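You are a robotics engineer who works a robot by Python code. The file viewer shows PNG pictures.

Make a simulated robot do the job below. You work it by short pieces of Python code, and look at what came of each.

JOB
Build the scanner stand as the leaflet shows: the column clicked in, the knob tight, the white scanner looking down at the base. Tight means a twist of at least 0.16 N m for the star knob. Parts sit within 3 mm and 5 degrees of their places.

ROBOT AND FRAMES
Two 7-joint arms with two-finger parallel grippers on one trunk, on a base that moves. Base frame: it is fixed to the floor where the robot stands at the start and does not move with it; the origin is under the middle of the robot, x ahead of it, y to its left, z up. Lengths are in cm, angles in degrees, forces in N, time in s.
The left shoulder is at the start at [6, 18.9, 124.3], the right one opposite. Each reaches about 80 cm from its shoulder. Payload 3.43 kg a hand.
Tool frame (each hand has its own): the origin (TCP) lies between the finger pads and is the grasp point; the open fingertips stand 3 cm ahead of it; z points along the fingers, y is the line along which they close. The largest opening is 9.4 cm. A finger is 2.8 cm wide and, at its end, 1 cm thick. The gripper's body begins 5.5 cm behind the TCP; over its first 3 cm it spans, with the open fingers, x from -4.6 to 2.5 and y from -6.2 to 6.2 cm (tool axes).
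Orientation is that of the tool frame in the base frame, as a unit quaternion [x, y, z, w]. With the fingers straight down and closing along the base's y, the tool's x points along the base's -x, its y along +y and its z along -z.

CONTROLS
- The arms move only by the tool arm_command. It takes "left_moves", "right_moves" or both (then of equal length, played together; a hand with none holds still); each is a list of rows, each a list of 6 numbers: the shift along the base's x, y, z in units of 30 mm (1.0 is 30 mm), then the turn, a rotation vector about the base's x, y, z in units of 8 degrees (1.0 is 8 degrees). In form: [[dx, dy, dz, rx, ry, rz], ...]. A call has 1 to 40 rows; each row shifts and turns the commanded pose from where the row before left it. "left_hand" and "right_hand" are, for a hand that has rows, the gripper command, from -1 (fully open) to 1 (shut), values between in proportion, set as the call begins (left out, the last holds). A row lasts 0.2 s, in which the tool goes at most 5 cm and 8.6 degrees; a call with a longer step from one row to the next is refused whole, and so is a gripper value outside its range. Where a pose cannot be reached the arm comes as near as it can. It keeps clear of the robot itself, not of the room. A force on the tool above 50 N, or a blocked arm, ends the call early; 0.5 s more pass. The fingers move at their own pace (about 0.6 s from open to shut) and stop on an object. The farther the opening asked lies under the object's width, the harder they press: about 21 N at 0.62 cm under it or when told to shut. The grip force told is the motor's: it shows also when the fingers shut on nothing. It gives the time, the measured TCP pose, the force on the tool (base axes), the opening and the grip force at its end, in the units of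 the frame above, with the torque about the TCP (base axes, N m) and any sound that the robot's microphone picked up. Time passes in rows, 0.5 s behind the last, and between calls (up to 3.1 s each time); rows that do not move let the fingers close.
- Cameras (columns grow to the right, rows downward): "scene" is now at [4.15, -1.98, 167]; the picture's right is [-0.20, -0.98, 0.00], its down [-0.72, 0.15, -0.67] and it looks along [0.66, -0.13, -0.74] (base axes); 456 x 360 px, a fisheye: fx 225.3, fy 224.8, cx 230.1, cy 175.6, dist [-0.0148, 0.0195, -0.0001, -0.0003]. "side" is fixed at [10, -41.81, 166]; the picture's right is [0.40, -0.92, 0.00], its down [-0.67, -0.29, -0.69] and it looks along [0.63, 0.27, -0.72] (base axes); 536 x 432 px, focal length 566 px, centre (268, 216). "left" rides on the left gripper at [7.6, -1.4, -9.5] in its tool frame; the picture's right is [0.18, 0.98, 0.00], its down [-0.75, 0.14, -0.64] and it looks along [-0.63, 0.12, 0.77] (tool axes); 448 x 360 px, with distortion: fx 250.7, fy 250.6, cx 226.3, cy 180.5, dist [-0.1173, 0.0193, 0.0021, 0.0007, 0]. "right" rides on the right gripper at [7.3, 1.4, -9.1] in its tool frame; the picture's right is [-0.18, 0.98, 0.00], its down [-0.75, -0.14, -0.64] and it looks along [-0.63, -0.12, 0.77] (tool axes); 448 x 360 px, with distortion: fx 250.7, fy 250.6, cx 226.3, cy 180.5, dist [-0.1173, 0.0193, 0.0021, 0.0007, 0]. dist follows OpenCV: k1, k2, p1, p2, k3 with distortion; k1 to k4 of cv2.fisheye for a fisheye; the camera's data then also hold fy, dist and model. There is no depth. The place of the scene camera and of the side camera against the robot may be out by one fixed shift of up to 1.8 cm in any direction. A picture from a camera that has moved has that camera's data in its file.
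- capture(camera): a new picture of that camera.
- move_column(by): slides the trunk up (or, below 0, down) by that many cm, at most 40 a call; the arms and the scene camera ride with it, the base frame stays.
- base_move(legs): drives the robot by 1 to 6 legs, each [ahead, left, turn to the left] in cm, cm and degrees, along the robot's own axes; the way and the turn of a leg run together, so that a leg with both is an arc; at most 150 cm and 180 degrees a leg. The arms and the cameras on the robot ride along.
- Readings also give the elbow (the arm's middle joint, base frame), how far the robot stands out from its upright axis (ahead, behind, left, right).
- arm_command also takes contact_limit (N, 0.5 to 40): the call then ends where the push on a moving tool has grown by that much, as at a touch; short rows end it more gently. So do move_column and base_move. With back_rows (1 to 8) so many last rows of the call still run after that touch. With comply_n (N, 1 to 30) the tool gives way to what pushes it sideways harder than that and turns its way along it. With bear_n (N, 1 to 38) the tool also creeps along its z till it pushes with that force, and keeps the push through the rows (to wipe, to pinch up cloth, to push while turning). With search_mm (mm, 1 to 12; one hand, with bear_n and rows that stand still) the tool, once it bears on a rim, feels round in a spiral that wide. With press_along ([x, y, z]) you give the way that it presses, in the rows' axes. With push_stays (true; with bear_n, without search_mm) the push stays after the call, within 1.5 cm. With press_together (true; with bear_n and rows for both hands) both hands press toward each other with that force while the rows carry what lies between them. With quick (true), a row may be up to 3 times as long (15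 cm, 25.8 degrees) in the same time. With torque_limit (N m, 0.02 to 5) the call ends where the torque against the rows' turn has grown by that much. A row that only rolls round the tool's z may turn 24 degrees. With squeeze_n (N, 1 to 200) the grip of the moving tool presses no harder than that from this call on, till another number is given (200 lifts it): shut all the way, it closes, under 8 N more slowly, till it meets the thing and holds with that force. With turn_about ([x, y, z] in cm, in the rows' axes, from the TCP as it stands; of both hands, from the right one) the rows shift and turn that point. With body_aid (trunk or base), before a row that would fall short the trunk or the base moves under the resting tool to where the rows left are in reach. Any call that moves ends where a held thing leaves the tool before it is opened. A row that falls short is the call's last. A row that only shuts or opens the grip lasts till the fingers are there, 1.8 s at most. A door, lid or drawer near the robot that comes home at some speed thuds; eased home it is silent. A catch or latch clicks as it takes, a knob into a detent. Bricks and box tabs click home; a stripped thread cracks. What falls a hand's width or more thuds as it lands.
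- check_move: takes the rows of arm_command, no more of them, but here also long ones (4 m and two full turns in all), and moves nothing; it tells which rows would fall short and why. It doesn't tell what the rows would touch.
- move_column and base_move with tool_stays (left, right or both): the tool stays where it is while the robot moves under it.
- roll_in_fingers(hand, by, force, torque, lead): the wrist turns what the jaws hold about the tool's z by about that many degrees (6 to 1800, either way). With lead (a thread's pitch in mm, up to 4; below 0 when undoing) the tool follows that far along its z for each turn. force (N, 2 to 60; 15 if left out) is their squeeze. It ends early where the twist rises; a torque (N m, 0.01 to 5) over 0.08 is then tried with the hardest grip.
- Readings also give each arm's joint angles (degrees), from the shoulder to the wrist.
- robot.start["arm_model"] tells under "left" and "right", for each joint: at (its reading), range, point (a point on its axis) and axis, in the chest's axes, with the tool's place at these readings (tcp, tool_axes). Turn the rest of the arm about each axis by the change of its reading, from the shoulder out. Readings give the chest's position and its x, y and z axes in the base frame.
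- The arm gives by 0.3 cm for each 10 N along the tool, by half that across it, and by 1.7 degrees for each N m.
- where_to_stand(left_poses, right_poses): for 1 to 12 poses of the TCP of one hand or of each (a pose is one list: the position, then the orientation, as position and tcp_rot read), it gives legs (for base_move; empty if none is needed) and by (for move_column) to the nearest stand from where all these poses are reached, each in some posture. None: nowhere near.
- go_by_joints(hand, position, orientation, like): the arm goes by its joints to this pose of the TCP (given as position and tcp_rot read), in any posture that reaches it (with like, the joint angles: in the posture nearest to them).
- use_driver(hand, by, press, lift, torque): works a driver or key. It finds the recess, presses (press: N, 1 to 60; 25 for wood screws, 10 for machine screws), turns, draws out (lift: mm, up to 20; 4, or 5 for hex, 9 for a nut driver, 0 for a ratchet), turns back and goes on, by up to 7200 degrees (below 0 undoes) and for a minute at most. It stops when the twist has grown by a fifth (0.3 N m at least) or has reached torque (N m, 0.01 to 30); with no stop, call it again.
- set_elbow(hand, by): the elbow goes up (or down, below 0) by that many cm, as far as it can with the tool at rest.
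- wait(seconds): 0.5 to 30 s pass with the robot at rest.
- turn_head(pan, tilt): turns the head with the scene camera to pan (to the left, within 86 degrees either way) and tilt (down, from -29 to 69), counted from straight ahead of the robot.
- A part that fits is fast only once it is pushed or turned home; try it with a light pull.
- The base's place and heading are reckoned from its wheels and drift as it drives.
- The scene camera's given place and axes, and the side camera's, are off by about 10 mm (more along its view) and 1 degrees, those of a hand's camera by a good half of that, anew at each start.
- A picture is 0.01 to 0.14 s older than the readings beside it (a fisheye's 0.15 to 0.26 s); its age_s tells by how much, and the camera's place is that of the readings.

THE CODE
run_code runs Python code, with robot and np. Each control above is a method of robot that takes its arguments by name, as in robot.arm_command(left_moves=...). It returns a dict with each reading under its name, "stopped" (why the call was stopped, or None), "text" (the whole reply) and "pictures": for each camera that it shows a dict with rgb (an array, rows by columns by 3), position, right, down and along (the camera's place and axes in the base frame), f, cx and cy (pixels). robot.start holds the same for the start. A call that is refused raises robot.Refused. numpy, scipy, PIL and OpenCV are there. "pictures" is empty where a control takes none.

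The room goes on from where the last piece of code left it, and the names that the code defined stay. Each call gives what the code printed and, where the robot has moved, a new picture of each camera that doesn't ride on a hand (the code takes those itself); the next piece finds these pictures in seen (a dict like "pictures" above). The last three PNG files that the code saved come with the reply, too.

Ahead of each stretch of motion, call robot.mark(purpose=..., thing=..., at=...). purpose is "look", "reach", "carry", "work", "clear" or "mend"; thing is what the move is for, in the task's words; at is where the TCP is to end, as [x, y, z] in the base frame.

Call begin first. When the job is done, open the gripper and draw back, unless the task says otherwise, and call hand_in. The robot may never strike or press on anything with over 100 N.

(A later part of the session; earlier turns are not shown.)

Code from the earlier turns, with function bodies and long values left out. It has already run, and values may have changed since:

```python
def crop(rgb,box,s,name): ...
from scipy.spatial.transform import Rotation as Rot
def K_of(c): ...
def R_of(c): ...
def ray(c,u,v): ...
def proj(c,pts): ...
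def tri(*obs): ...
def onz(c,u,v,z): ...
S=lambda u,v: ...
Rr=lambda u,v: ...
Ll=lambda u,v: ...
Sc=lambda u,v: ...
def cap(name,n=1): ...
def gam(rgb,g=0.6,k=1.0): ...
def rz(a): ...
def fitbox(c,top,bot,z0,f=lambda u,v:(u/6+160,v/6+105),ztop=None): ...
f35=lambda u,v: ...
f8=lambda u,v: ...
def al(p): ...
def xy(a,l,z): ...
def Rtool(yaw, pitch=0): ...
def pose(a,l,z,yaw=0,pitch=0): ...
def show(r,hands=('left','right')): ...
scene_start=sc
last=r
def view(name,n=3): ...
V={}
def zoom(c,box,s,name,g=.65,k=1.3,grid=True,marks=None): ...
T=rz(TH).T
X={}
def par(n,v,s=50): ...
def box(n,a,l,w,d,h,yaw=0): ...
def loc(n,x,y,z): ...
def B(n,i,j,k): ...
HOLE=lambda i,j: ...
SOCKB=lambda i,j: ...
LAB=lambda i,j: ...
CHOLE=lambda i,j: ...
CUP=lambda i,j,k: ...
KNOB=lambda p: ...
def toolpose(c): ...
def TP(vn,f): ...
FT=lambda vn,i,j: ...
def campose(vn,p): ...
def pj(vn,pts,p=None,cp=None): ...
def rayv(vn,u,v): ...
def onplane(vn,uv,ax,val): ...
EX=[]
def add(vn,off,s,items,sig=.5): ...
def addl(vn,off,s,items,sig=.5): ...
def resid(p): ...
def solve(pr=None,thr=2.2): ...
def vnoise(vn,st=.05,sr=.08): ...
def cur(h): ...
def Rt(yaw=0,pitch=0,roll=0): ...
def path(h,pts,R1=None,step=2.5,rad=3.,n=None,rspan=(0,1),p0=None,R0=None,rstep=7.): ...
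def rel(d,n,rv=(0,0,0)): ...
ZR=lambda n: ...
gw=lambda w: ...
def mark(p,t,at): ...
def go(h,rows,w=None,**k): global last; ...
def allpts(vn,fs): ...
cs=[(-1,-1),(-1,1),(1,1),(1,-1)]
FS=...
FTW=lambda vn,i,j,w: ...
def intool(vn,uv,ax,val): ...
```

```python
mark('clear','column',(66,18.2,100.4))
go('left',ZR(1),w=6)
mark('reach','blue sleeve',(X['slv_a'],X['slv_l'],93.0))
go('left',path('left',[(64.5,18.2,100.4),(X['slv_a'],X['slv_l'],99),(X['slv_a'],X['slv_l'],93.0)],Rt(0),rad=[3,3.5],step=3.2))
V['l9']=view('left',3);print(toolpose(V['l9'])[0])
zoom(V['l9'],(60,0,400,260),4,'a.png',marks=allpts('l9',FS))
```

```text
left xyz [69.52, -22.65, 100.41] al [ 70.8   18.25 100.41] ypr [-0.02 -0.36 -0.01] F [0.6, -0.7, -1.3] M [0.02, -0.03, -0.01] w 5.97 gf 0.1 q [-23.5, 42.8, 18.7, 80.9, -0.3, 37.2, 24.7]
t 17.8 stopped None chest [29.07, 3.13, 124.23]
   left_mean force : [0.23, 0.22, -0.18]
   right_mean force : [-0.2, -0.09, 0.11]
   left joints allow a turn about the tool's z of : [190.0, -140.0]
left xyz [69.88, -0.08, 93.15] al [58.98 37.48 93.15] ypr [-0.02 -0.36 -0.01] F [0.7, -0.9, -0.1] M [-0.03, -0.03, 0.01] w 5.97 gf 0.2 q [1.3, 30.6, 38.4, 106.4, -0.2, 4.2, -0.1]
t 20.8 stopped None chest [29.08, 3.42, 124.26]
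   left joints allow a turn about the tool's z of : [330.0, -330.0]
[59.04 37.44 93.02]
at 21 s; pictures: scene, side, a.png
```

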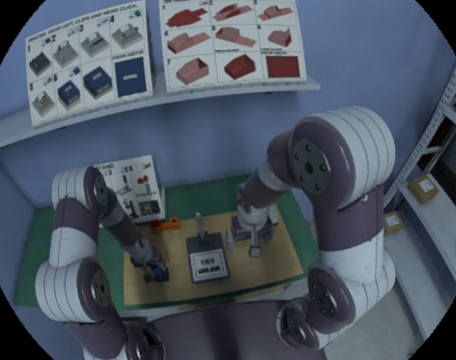

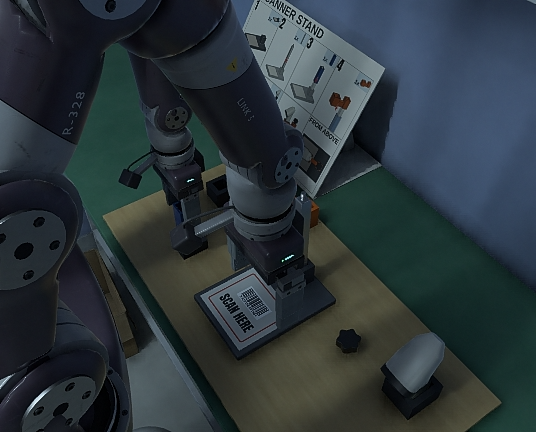

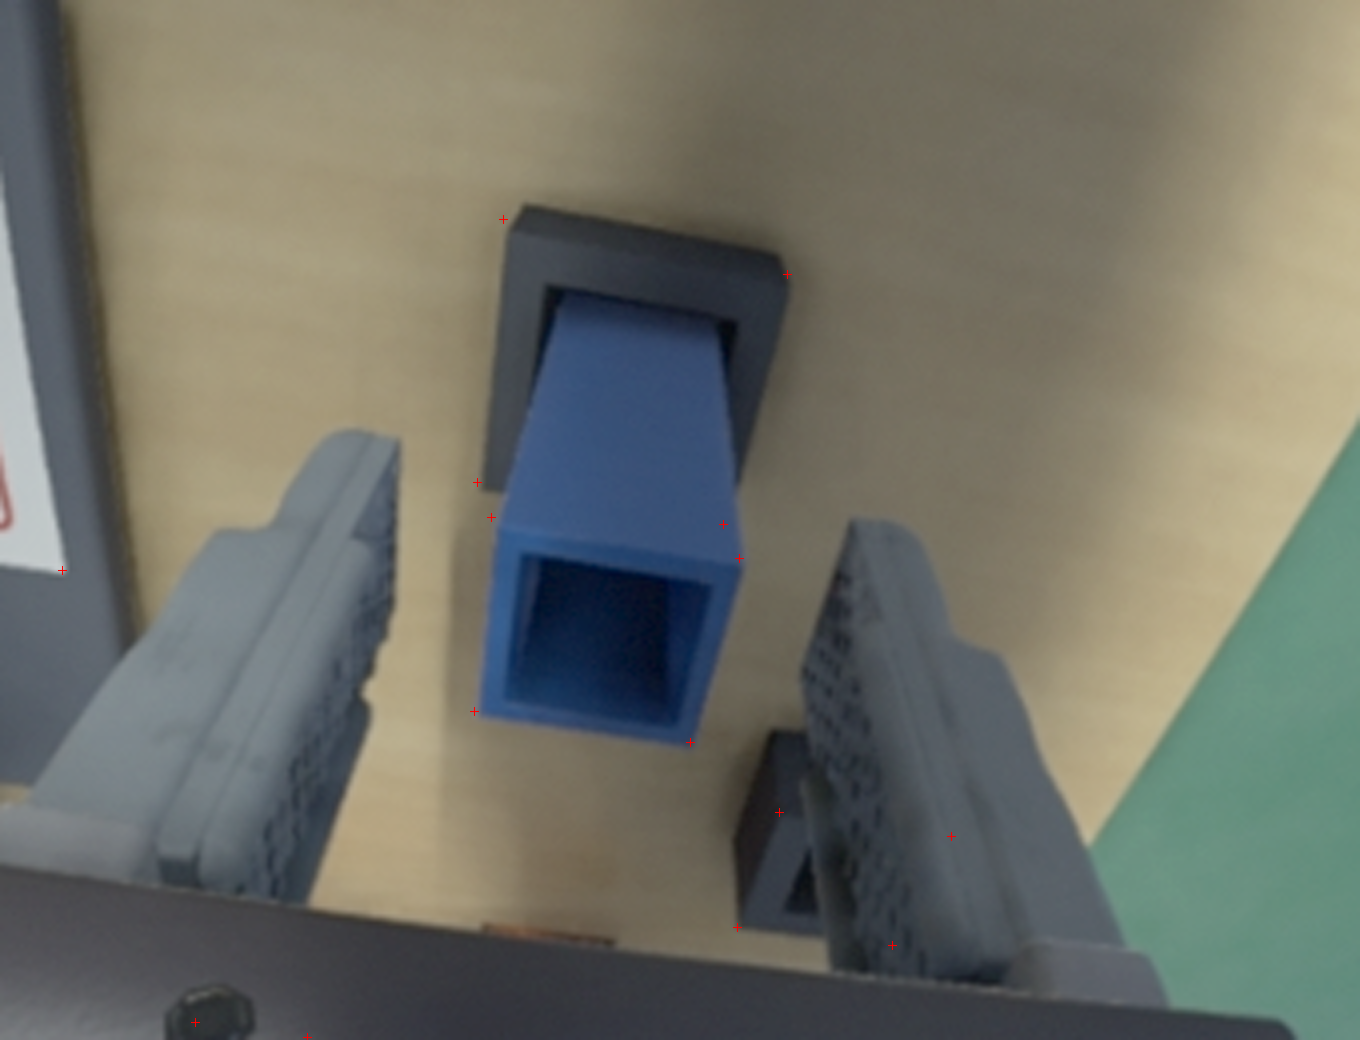

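```python
sh=tri((scene_start,378,93),(seen['scene'],320,86));print('shelf',al(sh[0]),sh[1])
vnoise('l9',.12,.15)
add('l9',(60,0),4,[(LAB(1,1),(64,575)),(B('slv',-1,-1,1),(498,530)),(B('slv',-1,1,1),(743,566)),(B('slv',1,1,1),(692,745)),(B('slv',1,-1,1),(480,716)),(B('sh',-1,-1,0),(525,203)),(B('sh',-1,1,0),(779,253)),(B('sh',1,-1,1),(481,490)),(B('sh',-1,1,1),(791,281)),(B('ch',-1,-1,0),(772,729)),(B('ch',1,-1,1),(740,928))],.6)
solve(['left','Z','sock','slv','l9'])
def ypr(vn): return (Rot.from_matrix(toolpose(V[vn])[1])*Rot.from_quat([0,1,0,0]).inv()).as_euler('ZYX',degrees=True)
print([ (k,ypr(k)) for k in('l3','l4','l5','l6','l8','l9')])
go('left',ZR(1),w=0)
V['l10']=view('left',2)
if 2.4<last['left_grip_width']<3.6 and al(sh[0])[0]>81:
    p0=(cur('left')[0]+toolpose(V['l10'])[0]+toolpose(V['l9'])[0])/3;print(p0)
    tgt=np.array([p0[0]+X['sock_a']-X['slv_a'],X['sock_l'],117.1])
    mark('carry','blue sleeve',(tgt[0],tgt[1],98.9))
    rows=path('left',[p0+[0,0,8],(65.5,26.5,118.2),tgt],p0=p0,rad=[4.5,5],step=3.2)
    print(robot.check_move(left_moves=rows)['text'])
    go('left',rows)
    V['l11']=view('left',4);print(toolpose(V['l11'])[0],ypr('l11'))
    zoom(V['l11'],(60,0,400,260),4,'a.png',marks=allpts('l11',FS))
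    zoom(V['l11'],(170,20,280,130),10,'b.png')
    V['s1']=view('side',3);zoom(V['s1'],(270,100,370,230),8,'c.png')
```

```text
shelf [ 81.35 -24.23 140.19] [0.18, 0.18]
rms 0.56 bad [(7, 's0', [208.0, 241.0], [-0.9, -2.7])] []
left_t0 0.71±0.06; left_r0 0.42±0.17; left_t1 0.09±0.07; left_r1 -0.01±0.15; left_t2 0.72±0.14; left_r2 -0.29±0.13; Z 80.73±0.16; slv_a 59.12±0.07; slv_l 37.32±0.03; slv_yaw 0.25±0.38; slv_w 2.94±0.02; slv_d 2.94±0.02; slv_h 10.86±0.08; sock_a 71.05±0.11; sock_l 18.22±0.06; sock_yaw -0.33±0.18; sock_w 3.95±0.03; sock_d 3.95±0.03; sock_h 5.83±0.06; l9_t0 -0.10±0.07; l9_r0 0.04±0.12; l9_t1 -0.07±0.06; l9_r1 -0.01±0.12; l9_t2 0.03±0.07; l9_r2 0.02±0.12
[('l3', array([-0.11, -0.18, -0.1 ])), ('l4', array([ 0.01, -0.01, -0.22])), ('l5', array([-0.05, -0.39,  0.03])), ('l6', array([-0.02, -0.31, -0.02])), ('l8', array([ 0.02, -0.4 ,  0.01])), ('l9', array([-0.02, -0.32, -0.08]))]
left xyz [69.86, -0.06, 93.18] al [58.95 37.49 93.18] ypr [-0.13 -0.14 -0.08] F [-1.5, -0.1, 0.2] M [0.0, -0.01, 0.0] w 2.94 gf 20.9 q [1.4, 30.6, 38.3, 106.4, -0.1, 4.4, -0.3]
t 21.8 stopped None chest [29.09, 3.41, 124.26]
   left_mean force : [-0.11, 0.13, -0.03]
   right_mean force : [0.02, 0.24, -0.09]
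   left joints allow a turn about the tool's z of : [330.0, -330.0]
[58.97 37.42 93.13]
left hand would fall short: row 12, 13, 14 (row 12: joint 6 at its end (1 is at the shoulder); short by 0.4 cm and 0.0 degrees; the last pose is in reach with the trunk moved by 5.0 cm; with body_aid the robot looks for a place from which the rows are in reach)
left xyz [69.28, -19.17, 117.24] al [ 68.73  21.06 117.24] ypr [-0.02 -0.11  0.03] F [0.5, -0.2, -0.8] M [0.04, 0.03, 0.03] w 2.94 gf 20.5 q [-21.1, 27.0, 5.2, 92.5, -0.1, 55.2, 22.1]
t 24.9 stopped None chest [28.92, 3.3, 124.59]
   left hand out of reach, approached as far as the arm can : row 13 (row 13: joint 6 at its end (1 is at the shoulder); short by 2.4 cm and 0.0 degrees)
   left joints allow a turn about the tool's z of : [190.0, -150.0]
[ 68.83  21.11 117.28] [ 0.04 -0.06  0.04]
at 25 s; pictures: scene, side, a.png, b.png, c.png
```

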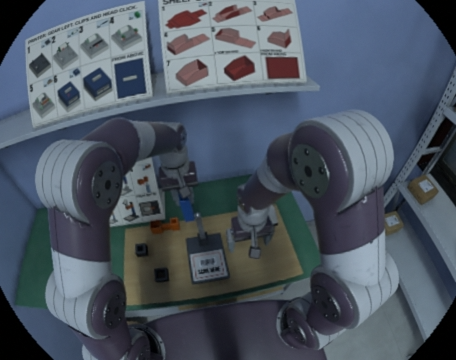

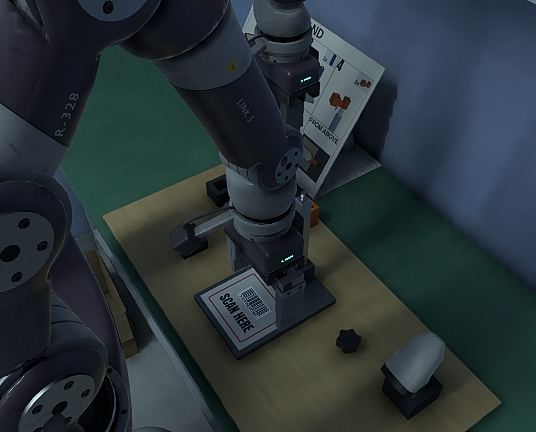

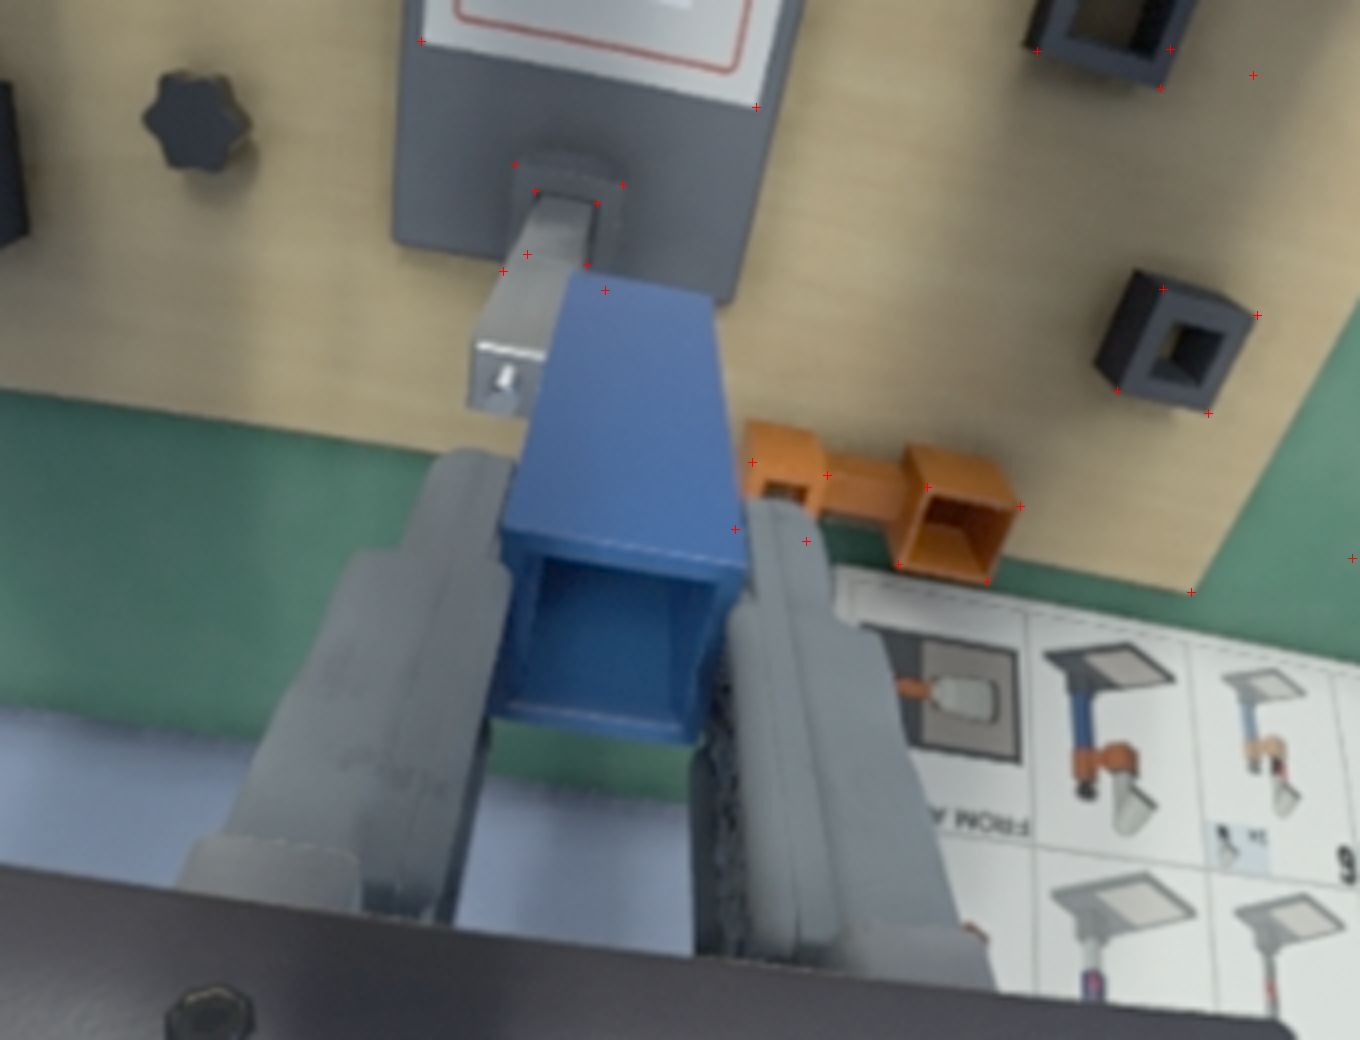

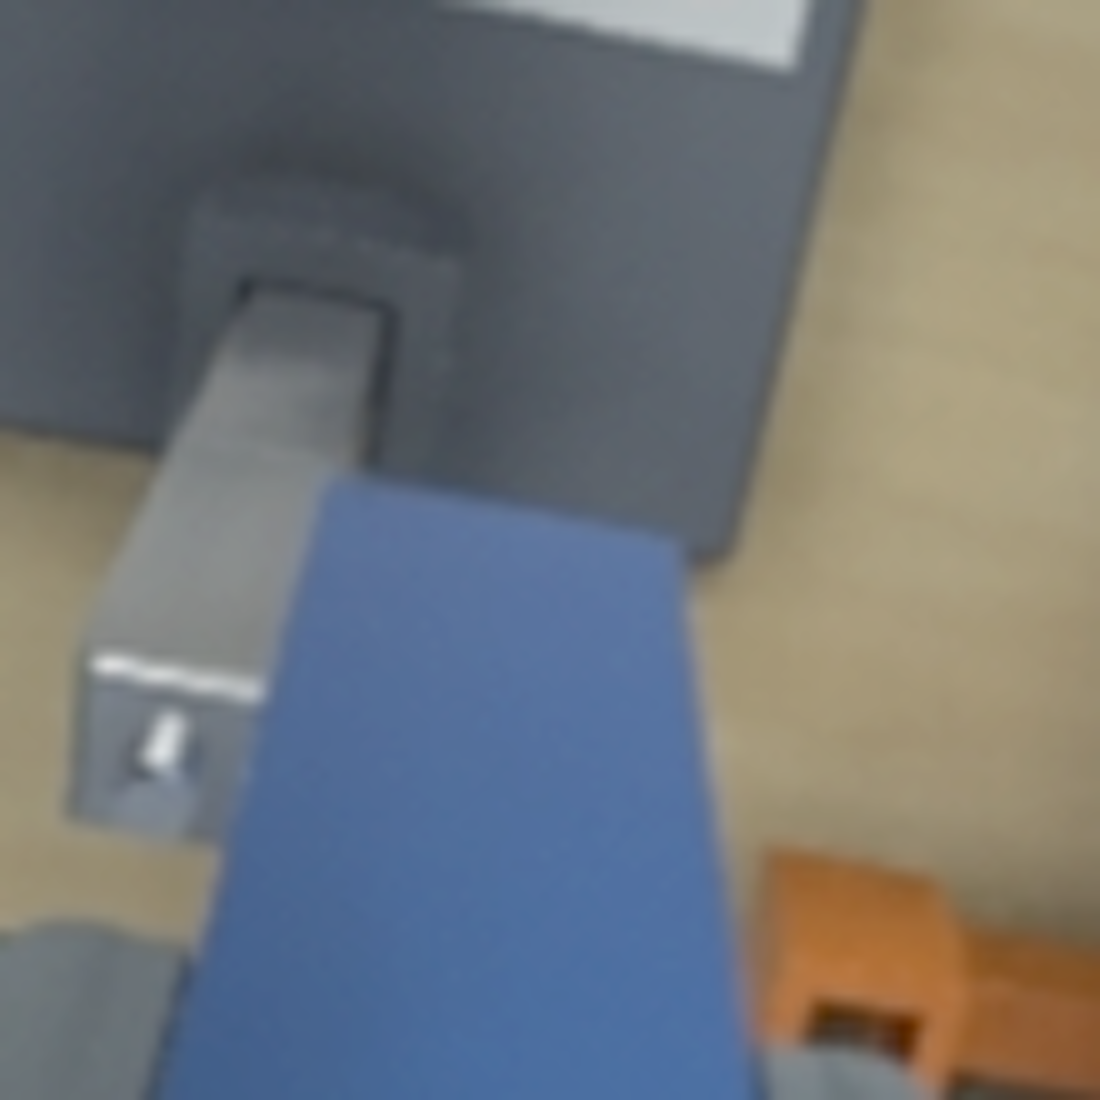

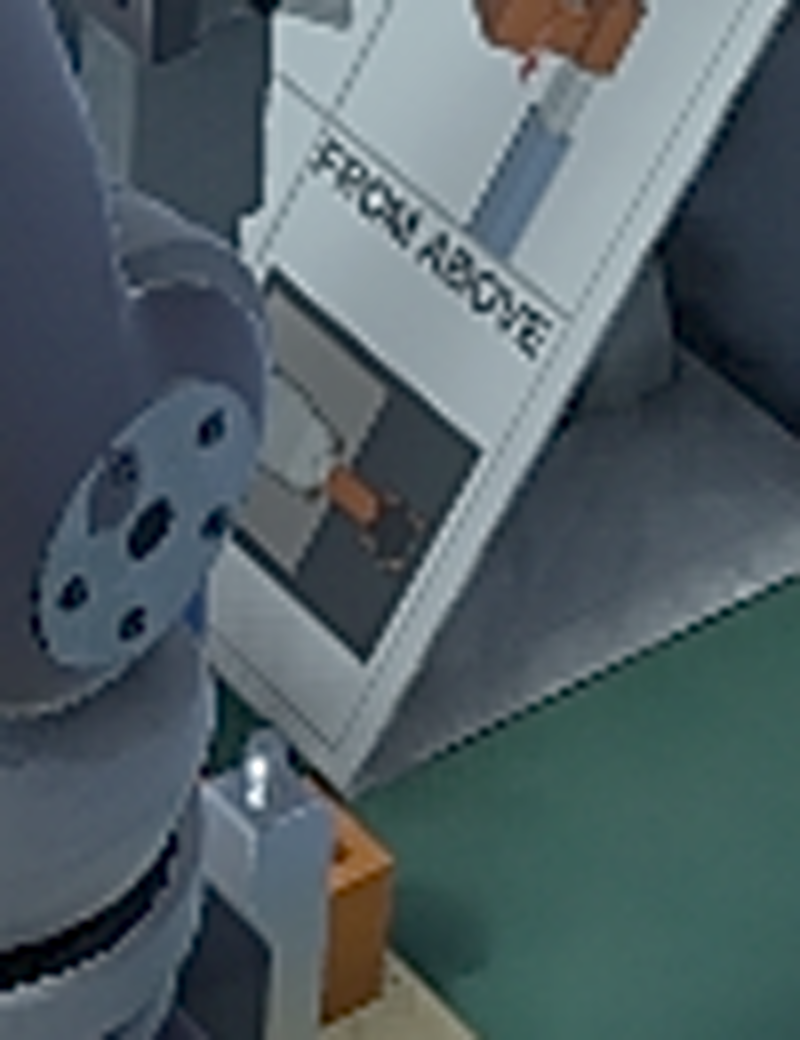

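```python
vnoise('l11',.12,.15)
box('ac',71.05,18.22,1.55,1.55,21.55);par('stud_h',1.6,.4)
EX.append(lambda p:[(p['ac_w']-p['ac_d'])/.01,(p['ac_yaw']-p['sock_yaw'])/.5,(p['ac_h']-p['col_h']-2.03)/.1,(p['ac_a']-p['sock_a'])/.3,(p['ac_l']-p['sock_l'])/.3])
STUD=loc('ac',lambda p:0,lambda p:0,lambda p:p['ac_h']+p['stud_h'])
add('l11',(170,20),10,[(B('ac',-1,-1,1),(90,666)),(B('ac',1,-1,1),(68,818)),(STUD,(160,803)),(LAB(1,1),(796,73)),(HOLE(-1,-1),(238,278)),(HOLE(-1,1),(400,305)),(B('sock',-1,1,1),(465,258)),(B('clr',-1,-1,0),(765,846))],.5)
add('l11',(60,0),4,[(LAB(1,-1),(421,40)),(KNOB,(191,122)),(B('brd',1,1,0),(1192,592)),(B('ch',-1,-1,0),(1135,268)),(B('ch',1,-1,0),(1093,363)),(B('ch',1,1,1),(1208,412)),(B('ch',-1,1,1),(1257,314)),(B('sh',1,1,1),(1161,88)),(B('sh',1,-1,0),(1023,46)),
 (CUP(-1,-1,0),(909,443)),(CUP(-1,1,0),(991,458)),(CUP(-1,1,1),(1019,507)),(CUP(1,1,1),(987,582)),(CUP(1,-1,1),(897,567))],.6)
add('s1',(270,100),8,[(STUD,(268,745)),(B('ac',-1,1,1),(207,783)),(B('ac',-1,-1,1),(255,827)),(B('ac',1,-1,1),(322,800))],.6)
vnoise('l8',.1,.12)
add('l8',(160,160),10,[(B('ac',-1,-1,1),(300,355)),(B('ac',-1,1,1),(710,415)),(B('ac',1,-1,1),(272,606)),(B('ac',1,1,1),(640,658))],.8)
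add('l8',(60,0),3,[(LAB(1,1),(705,98)),(LAB(1,-1),(304,14)),(B('sock',1,-1,1),(404,297)),(HOLE(-1,-1),(444,202)),(HOLE(-1,1),(521,216)),(B('clr',-1,-1,0),(659,431)),(CUP(-1,-1,0),(822,453)),(CUP(-1,1,1),(951,534)),(CUP(1,1,1),(904,600))],.7)
solve(['left','Z','sock','ac','stud','l11','l8','clr','knob'])
tp=toolpose(V['l11'])[0]+[X[f'l11_t{i}'] for i in range(3)];print('tcp',tp)
top=[intool('l11',(60+u/4,v/4),2,1.5) for u,v in((501,528),(746,566),(696,745),(487,718))];print(np.array(top),np.mean(top,0))
for dz in(12.3,12.45):
    a=onplane('l11',(170+32.7,20+47.2),2,tp[2]-dz);b=onplane('l11',(170+68.3,20+53.7),2,tp[2]-dz);print(a,b,(a+b)/2+[1.47,0,0],np.linalg.norm(a-b))
```

```text
rms 0.57 bad [(7, 's0', [208.0, 241.0], [-1.0, -2.7])] []
left_t0 0.70±0.06; left_r0 0.37±0.15; left_t1 0.09±0.07; left_r1 0.02±0.13; left_t2 0.70±0.14; left_r2 -0.30±0.12; Z 80.76±0.16; sock_a 71.06±0.10; sock_l 18.24±0.05; sock_yaw -0.31±0.16; sock_w 3.96±0.03; sock_d 3.96±0.03; sock_h 5.79±0.06; clr_a 81.13±0.11; clr_l 29.37±0.06; clr_yaw 0.10±0.20; clr_w 3.38±0.03; clr_d 3.38±0.03; clr_h 4.81±0.04; knob_a 70.10±0.13; knob_l 2.99±0.09; knob_h 2.52±0.12; l11_t0 0.00±0.08; l11_r0 -0.01±0.10; l11_t1 -0.01±0.08; l11_r1 0.01±0.10; l11_t2 -0.01±0.08; l11_r2 -0.05±0.09; ac_a 71.13±0.11; ac_l 18.26±0.06; ac_yaw -0.27±0.47; ac_w 1.59±0.03; ac_d 1.59±0.03; ac_h 21.67±0.11; stud_h 1.21±0.10; l8_t0 -0.01±0.07; l8_r0 0.01±0.10; l8_t1 -0.02±0.06; l8_r1 -0.05±0.10; l8_t2 0.05±0.07; l8_r2 0.01±0.09
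tcp [ 68.83  21.09 117.26]
[[ 1.25 -1.5   1.5 ]
 [ 1.29  1.47  1.5 ]
 [-1.63  1.47  1.5 ]
 [-1.7  -1.43  1.5 ]] [-0.2  0.   1.5]
[ 67.44  19.54 104.96] [ 67.42  22.52 104.96] [ 68.9   21.03 104.96] 2.9803124833986847
[ 67.48  19.53 104.81] [ 67.46  22.53 104.81] [ 68.94  21.03 104.81] 3.001287944892298
at 25 s; pictures: none, as the robot has not moved
```

```python
def ok(h,rows):
    t=robot.check_move(**{h+'_moves':rows})['text'];print('check:',t);return 'fall short' not in t
mark('carry','blue sleeve',(71.03,18.3,98.9))
last=robot.move_column(by=5.5,tool_stays='left');show(last)
def est(h):
    V['_']=view(h,1);return (cur(h)[0]+toolpose(V['_'])[0])/2
p0=est('left');print(p0)
rows=path('left',[(71.03,18.3,117.0),(71.03,18.3,115.5)],p0=p0,rad=.9,step=1.6)
if ok('left',rows):
    go('left',rows)
    V['l12']=view('left',4);print(toolpose(V['l12'])[0],ypr('l12'))
    FS=[B(n,i,j,1) for n in('ch','sh','ac','clr','sock') for i,j in cs]+[CUP(i,j,1) for i,j in cs]+[HOLE(i,j) for i,j in cs]+[LAB(1,1),LAB(1,-1),B('brd',1,1,0),KNOB]
    zoom(V['l12'],(170,20,280,130),10,'b.png',marks=allpts('l12',FS))
    V['s2']=view('side',3);zoom(V['s2'],(270,140,350,230),10,'c.png')
```

```text
left xyz [69.27, -19.2, 117.21] al [ 68.74  21.03 117.21] ypr [-0.13 -0.11  0.03] F [0.5, 0.4, 0.3] M [-0.01, 0.0, 0.03] w 2.94 gf 21.1 q [-21.1, 31.0, 7.6, 95.1, -0.1, 46.2, 22.2]
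right xyz [49.04, -25.37, 114.69] al [ 54.99   4.95 114.69] ypr [-0.96  0.14  0.08] F [0.2, -0.2, -0.2] M [0.01, -0.02, -0.01] w 9.4 gf 0.1 q [-13.0, 7.2, 21.1, 126.6, 0.0, 25.2, 13.0]
t 26.3 stopped None chest [29.06, 3.19, 130.08]
[ 68.79  21.05 117.23]
check: every row is in reach
left xyz [69.72, -22.75, 115.52] al [ 71.02  18.27 115.52] ypr [-0.13 -0.25 -0.05] F [0.0, 0.0, -0.1] M [0.03, 0.01, 0.01] w 2.94 gf 20.9 q [-23.3, 38.1, 6.4, 87.1, -0.1, 48.2, 24.3]
t 27.5 stopped None chest [29.05, 3.19, 130.06]
   left joints allow a turn about the tool's z of : [190.0, -140.0]
[ 71.01  18.22 115.43] [ 0.08 -0.16  0.07]
at 28 s; pictures: scene, side, b.png, c.png
```

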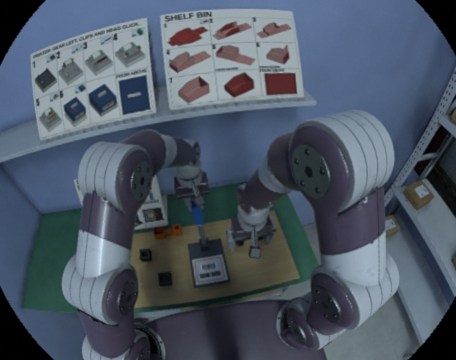

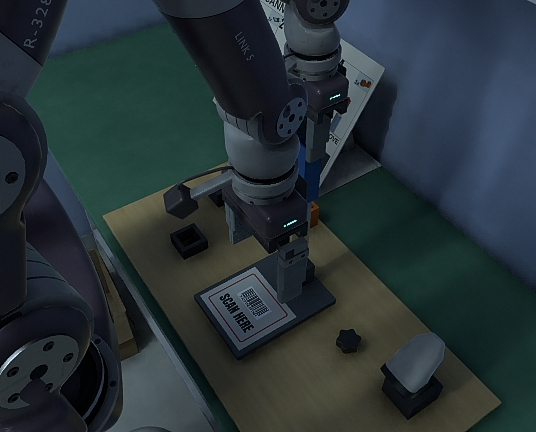

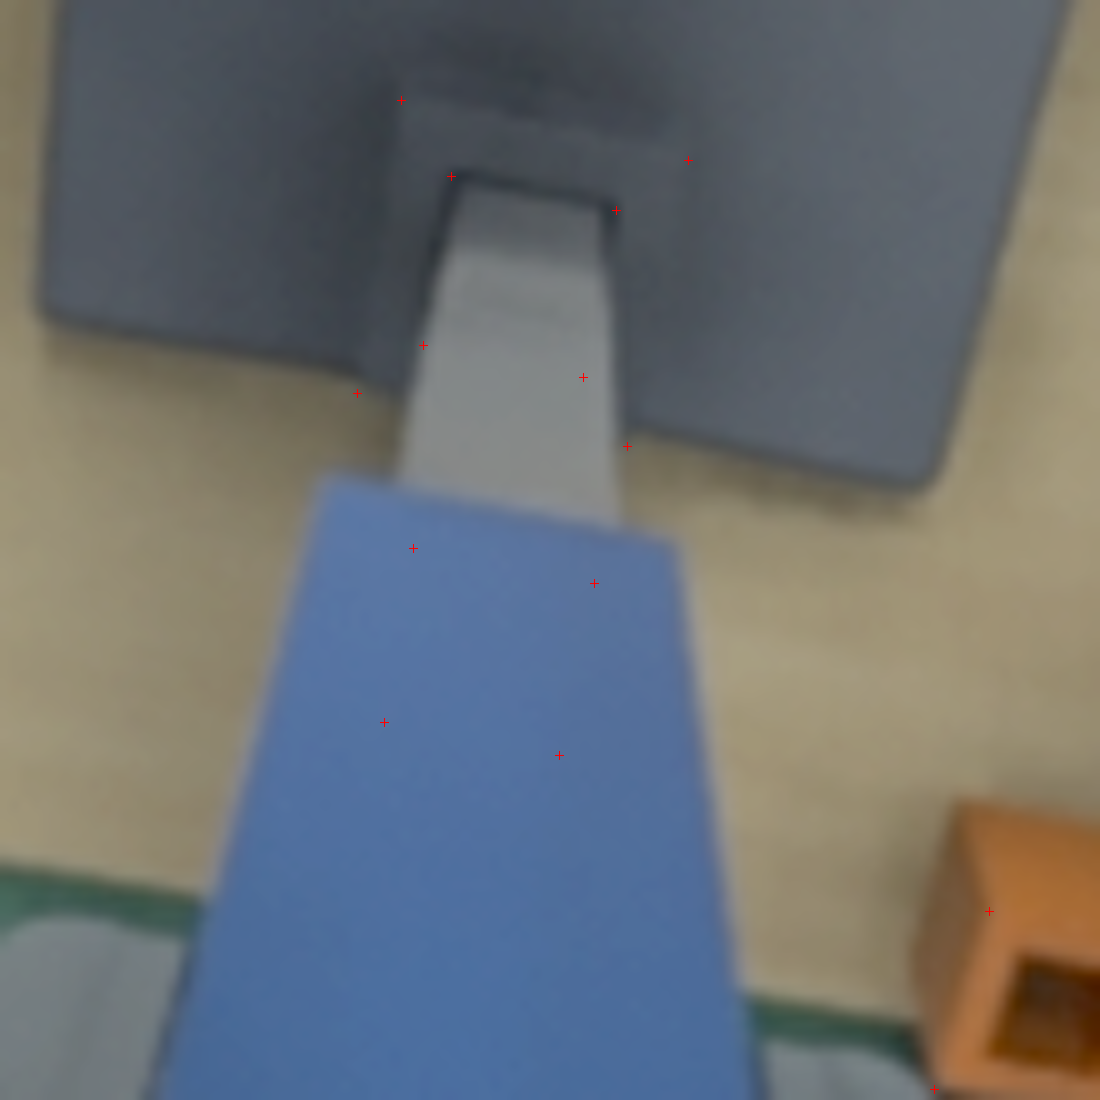

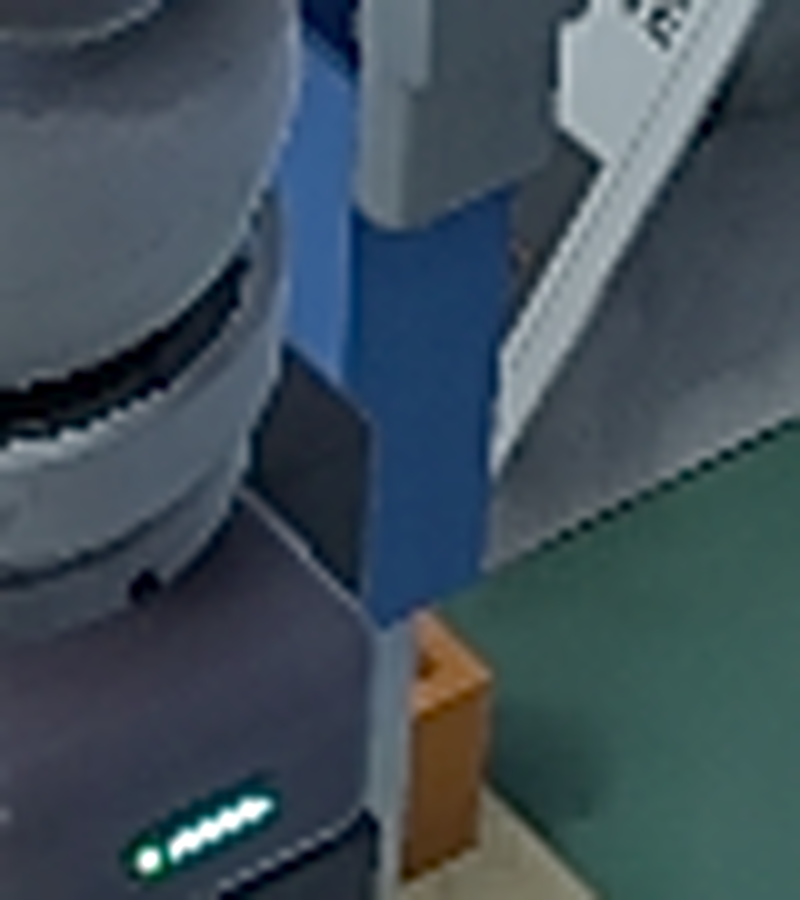

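```python
go('left',rel((0,.03,-2),4)+rel((-.12,-.03,-13.5),27)+rel((0,0,-1.4),7),contact_limit=4)
V['l13']=view('left',4);print(toolpose(V['l13'])[0],ypr('l13'))
zoom(V['l13'],(60,0,400,260),4,'a.png',marks=allpts('l13',FS))
```

```text
left xyz [69.61, -22.71, 99.18] al [70.91 18.25 99.18] ypr [-0.02 -0.22  0.06] F [0.2, 0.7, 0.3] M [0.04, -0.04, 0.01] w 2.93 gf 21.4 q [-23.4, 55.5, 14.1, 80.4, -0.4, 29.7, 24.8]
t 35.7 stopped stopped in row 38 (left hand): the force on the tool changed by as much as was asked; the commanded pose now lies on the row's line, as far along as the tool got chest [29.06, 3.18, 130.06]
   left joints allow a turn about the tool's z of : [190.0, -140.0]
   stopped in row 38 (left hand) : the force on the tool changed by as much as was asked; the commanded pose now lies on the row's line, as far along as the tool got
[70.9  18.32 99.01] [-0.01 -0.39  0.12]
at 36 s; pictures: scene, side, a.png
```

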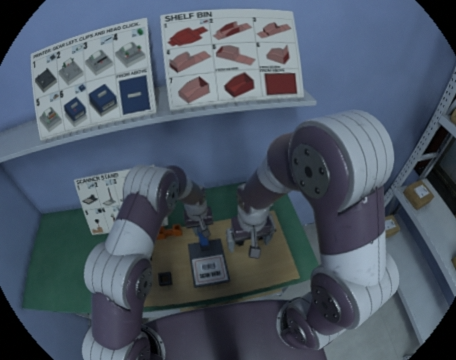

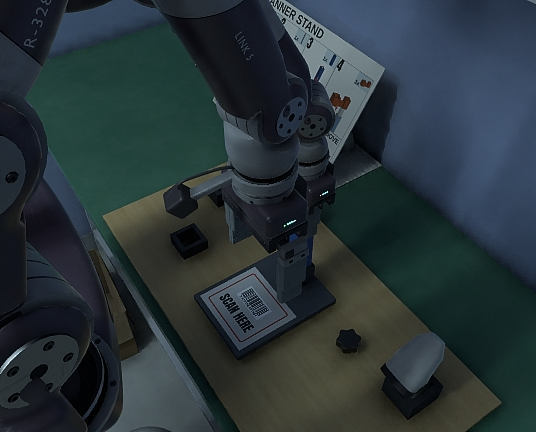

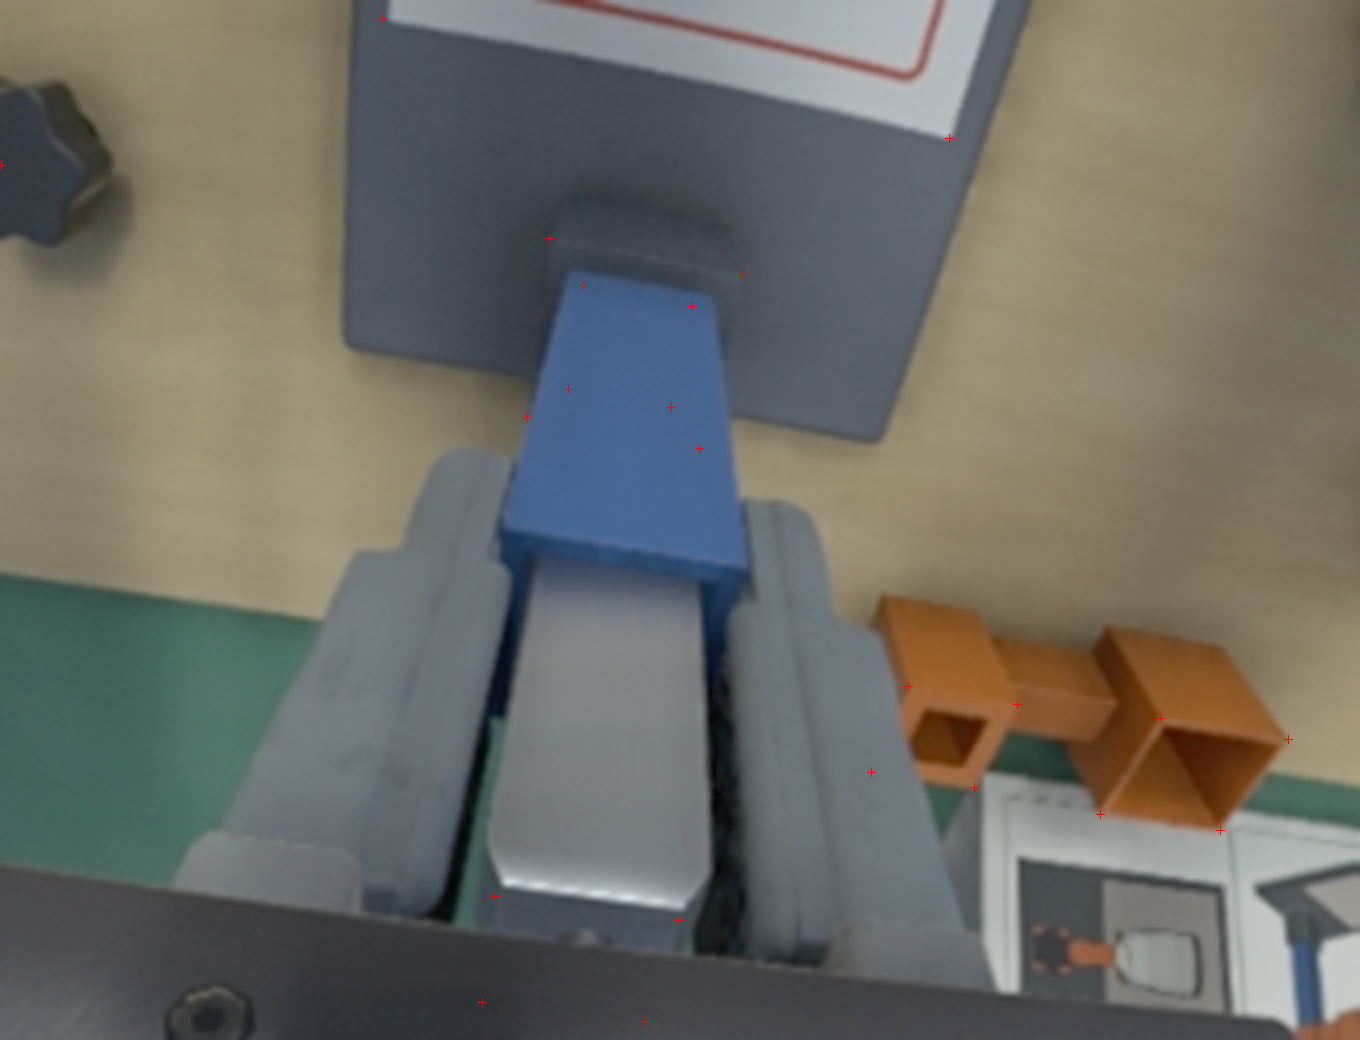

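```python
lb=onplane('l13',(60+986/4,774/4),2,X['Z']);print('leaflet corner',lb,onplane('s0',(385,69),1,lb[1]))
def sim(h,rows,p0=None):
    p,R=cur(h);p=p if p0 is None else np.array(p0,float);out=[]
    for r in rows:
        for k in range(3):
            p=p+T@np.array(r[:3]);R=Rot.from_rotvec(np.array(r[3:])*8/3,degrees=True)*R;out.append((p,T@R.as_matrix()))
    return out
def clear(h,rows,pts,w,p0=None):
    cy=-1.4 if h=='left' else 1.4
    boxes={'f+':((-1.5,w/2-.3,-5.5),(1.5,w/2+1.9,3)),'f-':((-1.5,-w/2-1.9,-5.5),(1.5,-w/2+.3,3)),'body':((-4.8,-6.4,-14),(2.9,6.4,-5.5)),'cam':((4.5,cy-2.8,-13),(11,cy+2.8,-6.8))}
    res={}
    for i,(p,R) in enumerate(sim(h,rows,p0)):
        q=(pts-p)@R
        for k,(lo,hi) in boxes.items():
            d=np.linalg.norm(np.maximum(np.maximum(np.array(lo)-q,q-np.array(hi)),0),axis=1).min()
            if k not in res or d<res[k][0]-1e-6: res[k]=(round(float(d),2),i//3)
    return res
def cloud(a,l,w,d,z0,z1): return np.array([(a+i*w/2,l+j*d/2,z) for i in np.linspace(-1,1,5) for j in np.linspace(-1,1,5) for z in np.linspace(z0,z1,int((z1-z0)*2)+2)])
STAND=np.r_[cloud(71.1,18.25,4,4,81,86.6),cloud(71.1,18.25,3,3,86,97.5),cloud(71.1,18.25,2,2,97,102.4),cloud(71.1,18.25,.8,.8,102,103.7)]
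p0=est('left')
g=(X['clr_a'],X['clr_l'],84.35)
rows=path('left',[(72,18.28,101.5),(78,18.8,101.5),(g[0],g[1],95),g],Rt(-90),p0=p0,rad=[2,3.5,5],rspan=(.2,.8),step=3,rstep=8.3)
print(len(rows),clear('left',rows,STAND,6.5,p0));ok('left',rows)
```

```text
leaflet corner [86.24 34.15 80.76] [101.58  34.15 106.23]
20 {'f+': (1.49, 0), 'f-': (1.4, 1), 'body': (1.09, 0), 'cam': (3.19, 7)}
check: every row is in reach
at 36 s; pictures: scene, side
```

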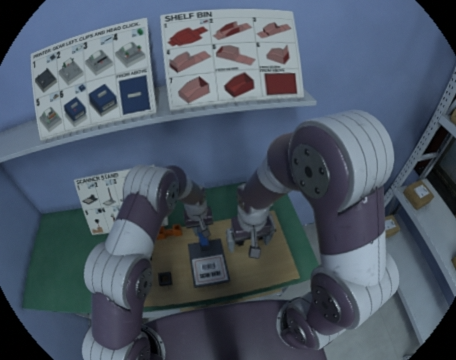

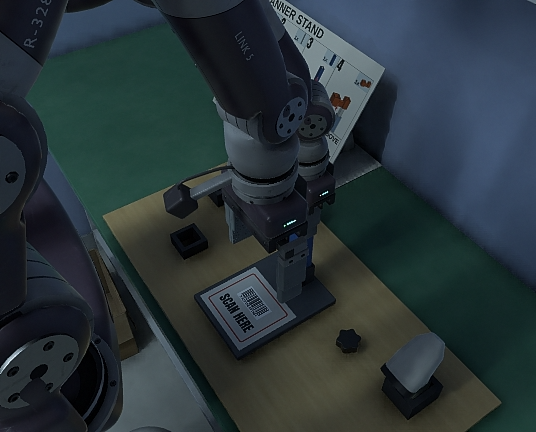

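```python
mark('clear','blue sleeve',(72,18.3,101.5))
go('left',ZR(1),w=6.5)
mark('reach','orange bracket',g)
go('left',rows)
V['l14']=view('left',4);print(toolpose(V['l14'])[0],ypr('l14'))
FS+= [CHOLE(i,j) for i,j in cs]
zoom(V['l14'],(0,0,448,270),3,'a.png',marks=allpts('l14',FS))
V['s3']=view('side',3);zoom(V['s3'],(240,120,380,300),6,'c.png')
```

```text
left xyz [69.56, -22.7, 99.11] al [70.86 18.23 99.11] ypr [-0.02 -0.22  0.06] F [0.0, -0.1, 0.0] M [0.0, -0.02, 0.01] w 6.54 gf 0.1 q [-23.3, 55.5, 14.1, 80.4, -0.5, 29.8, 24.7]
t 36.2 stopped None chest [29.06, 3.17, 130.06]
   left_mean force : [0.38, 0.13, 0.12]
   right_mean force : [-0.24, 0.18, -0.24]
   left joints allow a turn about the tool's z of : [190.0, -140.0]
left xyz [84.26, -18.88, 84.21] al [81.21 29.35 84.21] ypr [-90.11   0.06  -0.1 ] F [-0.4, 0.2, -0.4] M [0.01, -0.02, 0.01] w 6.54 gf 0.1 q [-7.5, 100.9, -0.6, 32.8, 0.0, 46.8, -81.6]
t 40.6 stopped None chest [29.15, 3.34, 129.97]
   left joints allow a turn about the tool's z of : [90.0, -250.0]
[81.23 29.46 84.13] [-90.01  -0.01  -0.09]
at 41 s; pictures: scene, side, a.png, c.png
```

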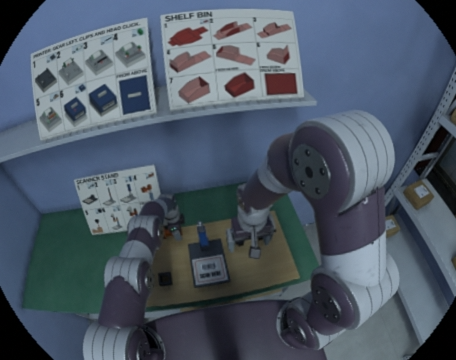

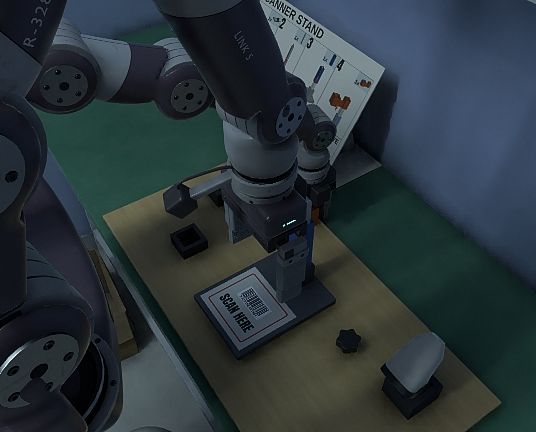

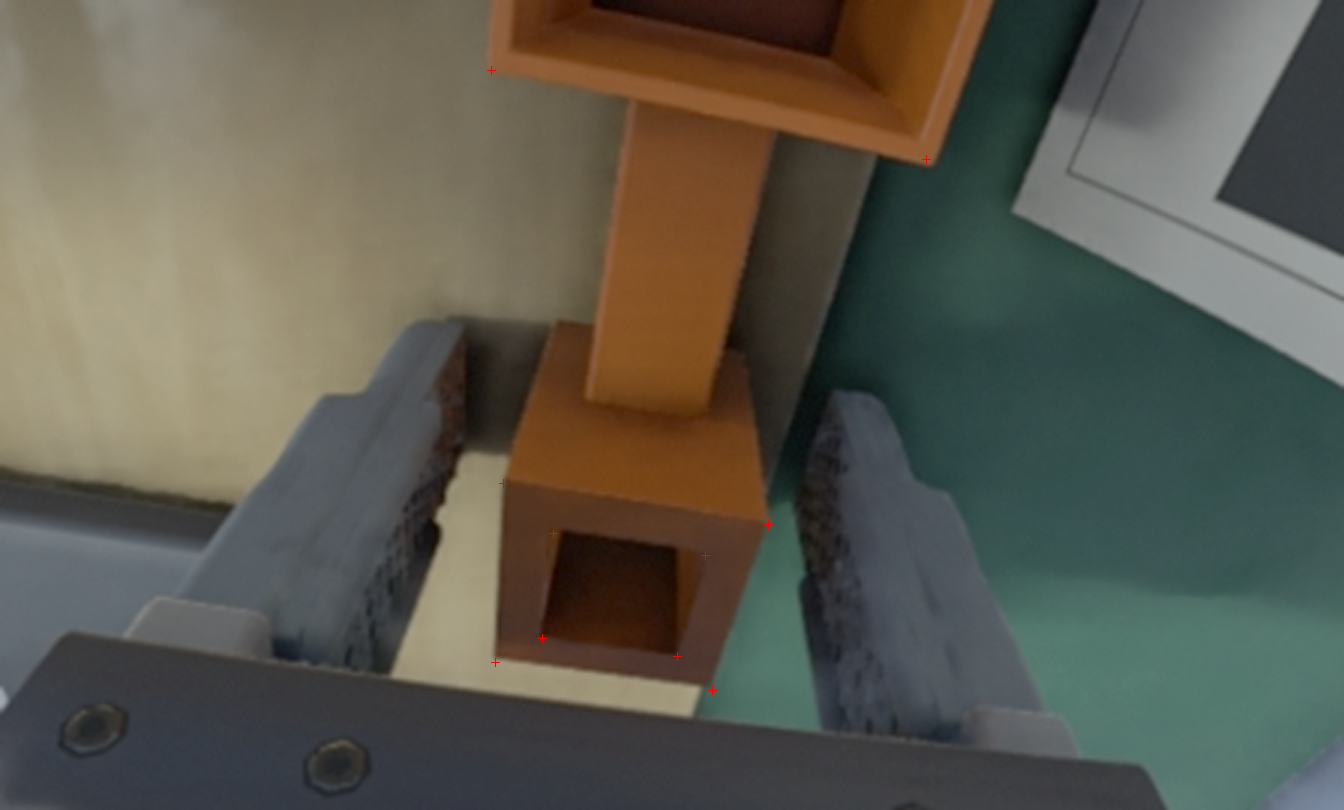

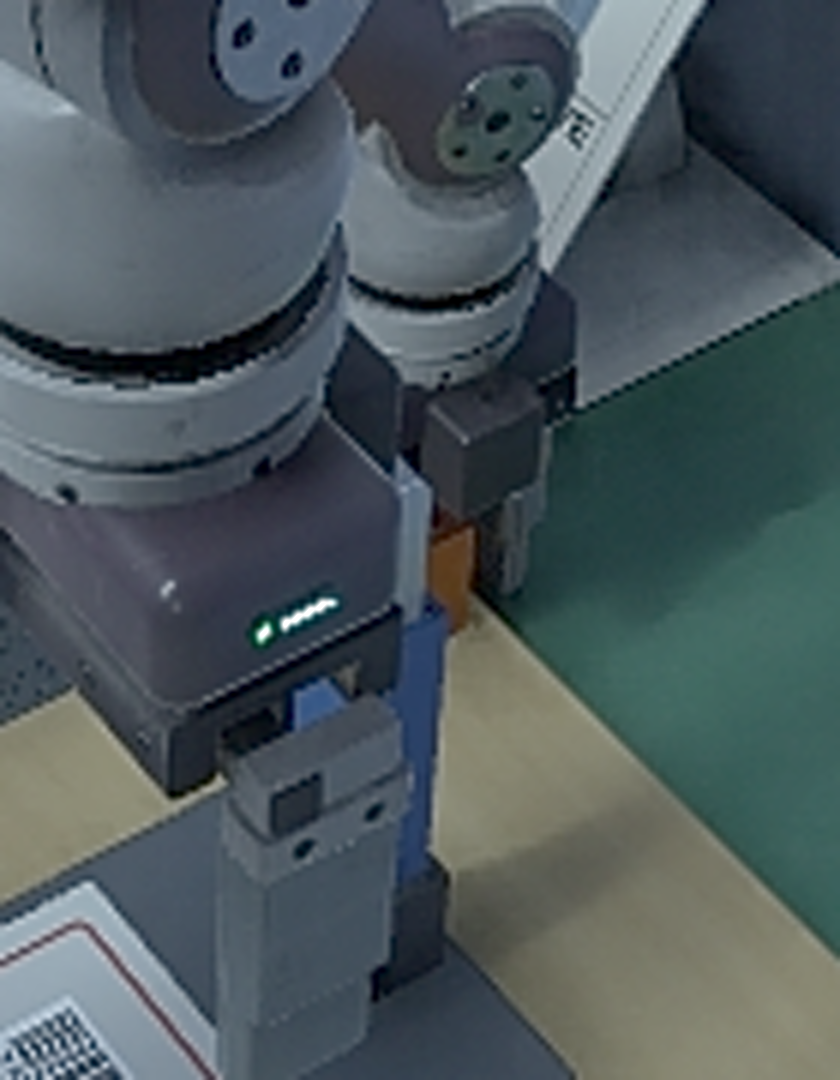

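```python
vnoise('l14',.1,.12)
add('l14',(0,0),3,[(B('clr',-1,1,1),(504,479)),(B('clr',1,1,1),(770,521)),(B('clr',1,-1,1),(713,686)),(B('clr',-1,-1,1),(496,657)),(B('clr',-1,1,0),(556,319)),(B('clr',1,1,0),(745,351)),
 (CHOLE(-1,1),(553,529)),(CHOLE(1,1),(706,552)),(CHOLE(1,-1),(679,655)),(CHOLE(-1,-1),(542,636)),(CUP(-1,-1,1),(487,70)),(CUP(1,-1,1),(935,167))],.8)
go('left',ZR(1),w=0)
V['l15']=view('left',2)
p0=(cur('left')[0]+toolpose(V['l15'])[0]+toolpose(V['l14'])[0])/3;print(p0)
tgt=np.array([X['ac_a'],X['ac_l'],107.9])
rows=path('left',[p0+[-.3,-.3,14],(77,24,109),tgt],Rt(-.3),p0=p0,rad=[6,3.5],rspan=(.12,.95),step=3,rstep=8.3)
BR=np.array([(x,y,z) for x in np.linspace(-1.7,10.8,14) for y in(-2,0,2) for z in(-1.4,3.45)])
print(len(rows),min(np.linalg.norm((p+BR@R.T)[:,None]-STAND[None],axis=2).min() for p,R in sim('left',rows,p0)),clear('left',rows,STAND,3.5,p0))
if 3<last['left_grip_width']<4.1 and ok('left',rows):
    mark('carry','orange bracket',(tgt[0],tgt[1],100.9))
    go('left',rows)
    V['l16']=view('left',4);print(toolpose(V['l16'])[0],ypr('l16'))
    zoom(V['l16'],(0,0,448,270),3,'a.png',marks=allpts('l16',FS))
    V['s4']=view('side',3);zoom(V['s4'],(240,120,380,300),6,'c.png')
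    V['r3']=view('right',3);zoom(V['r3'],(110,0,448,250),4,'b.png')
```

```text
left xyz [84.27, -18.84, 84.2] al [81.2  29.39 84.2 ] ypr [-90.11   0.01  -0.26] F [0.0, 0.0, 1.0] M [0.02, 0.03, 0.0] w 3.78 gf 21.0 q [-7.4, 101.3, -0.9, 32.4, 0.1, 47.3, -81.7]
t 41.6 stopped None chest [29.15, 3.34, 129.98]
   left_mean force : [-0.09, -0.21, -0.14]
   right_mean force : [-0.03, 0.02, 0.19]
   left joints allow a turn about the tool's z of : [90.0, -250.0]
[81.23 29.43 84.22]
15 0.750114468171083 {'f+': (1.6, 14), 'f-': (1.38, 13), 'body': (4.75, 3), 'cam': (10.14, 8)}
check: every row is in reach
left xyz [69.73, -22.81, 108.03] al [ 71.07  18.23 108.03] ypr [-0.27 -0.38  0.35] F [-0.1, -0.3, -1.5] M [-0.02, -0.04, 0.0] w 3.78 gf 20.8 q [-23.4, 43.0, 14.8, 82.9, -0.8, 39.1, 24.8]
t 45.1 stopped None chest [29.07, 3.3, 130.02]
   left joints allow a turn about the tool's z of : [190.0, -140.0]
[ 71.14  18.17 107.94] [-0.13 -0.3   0.29]
at 45 s; pictures: scene, side, a.png, c.png, b.png
```

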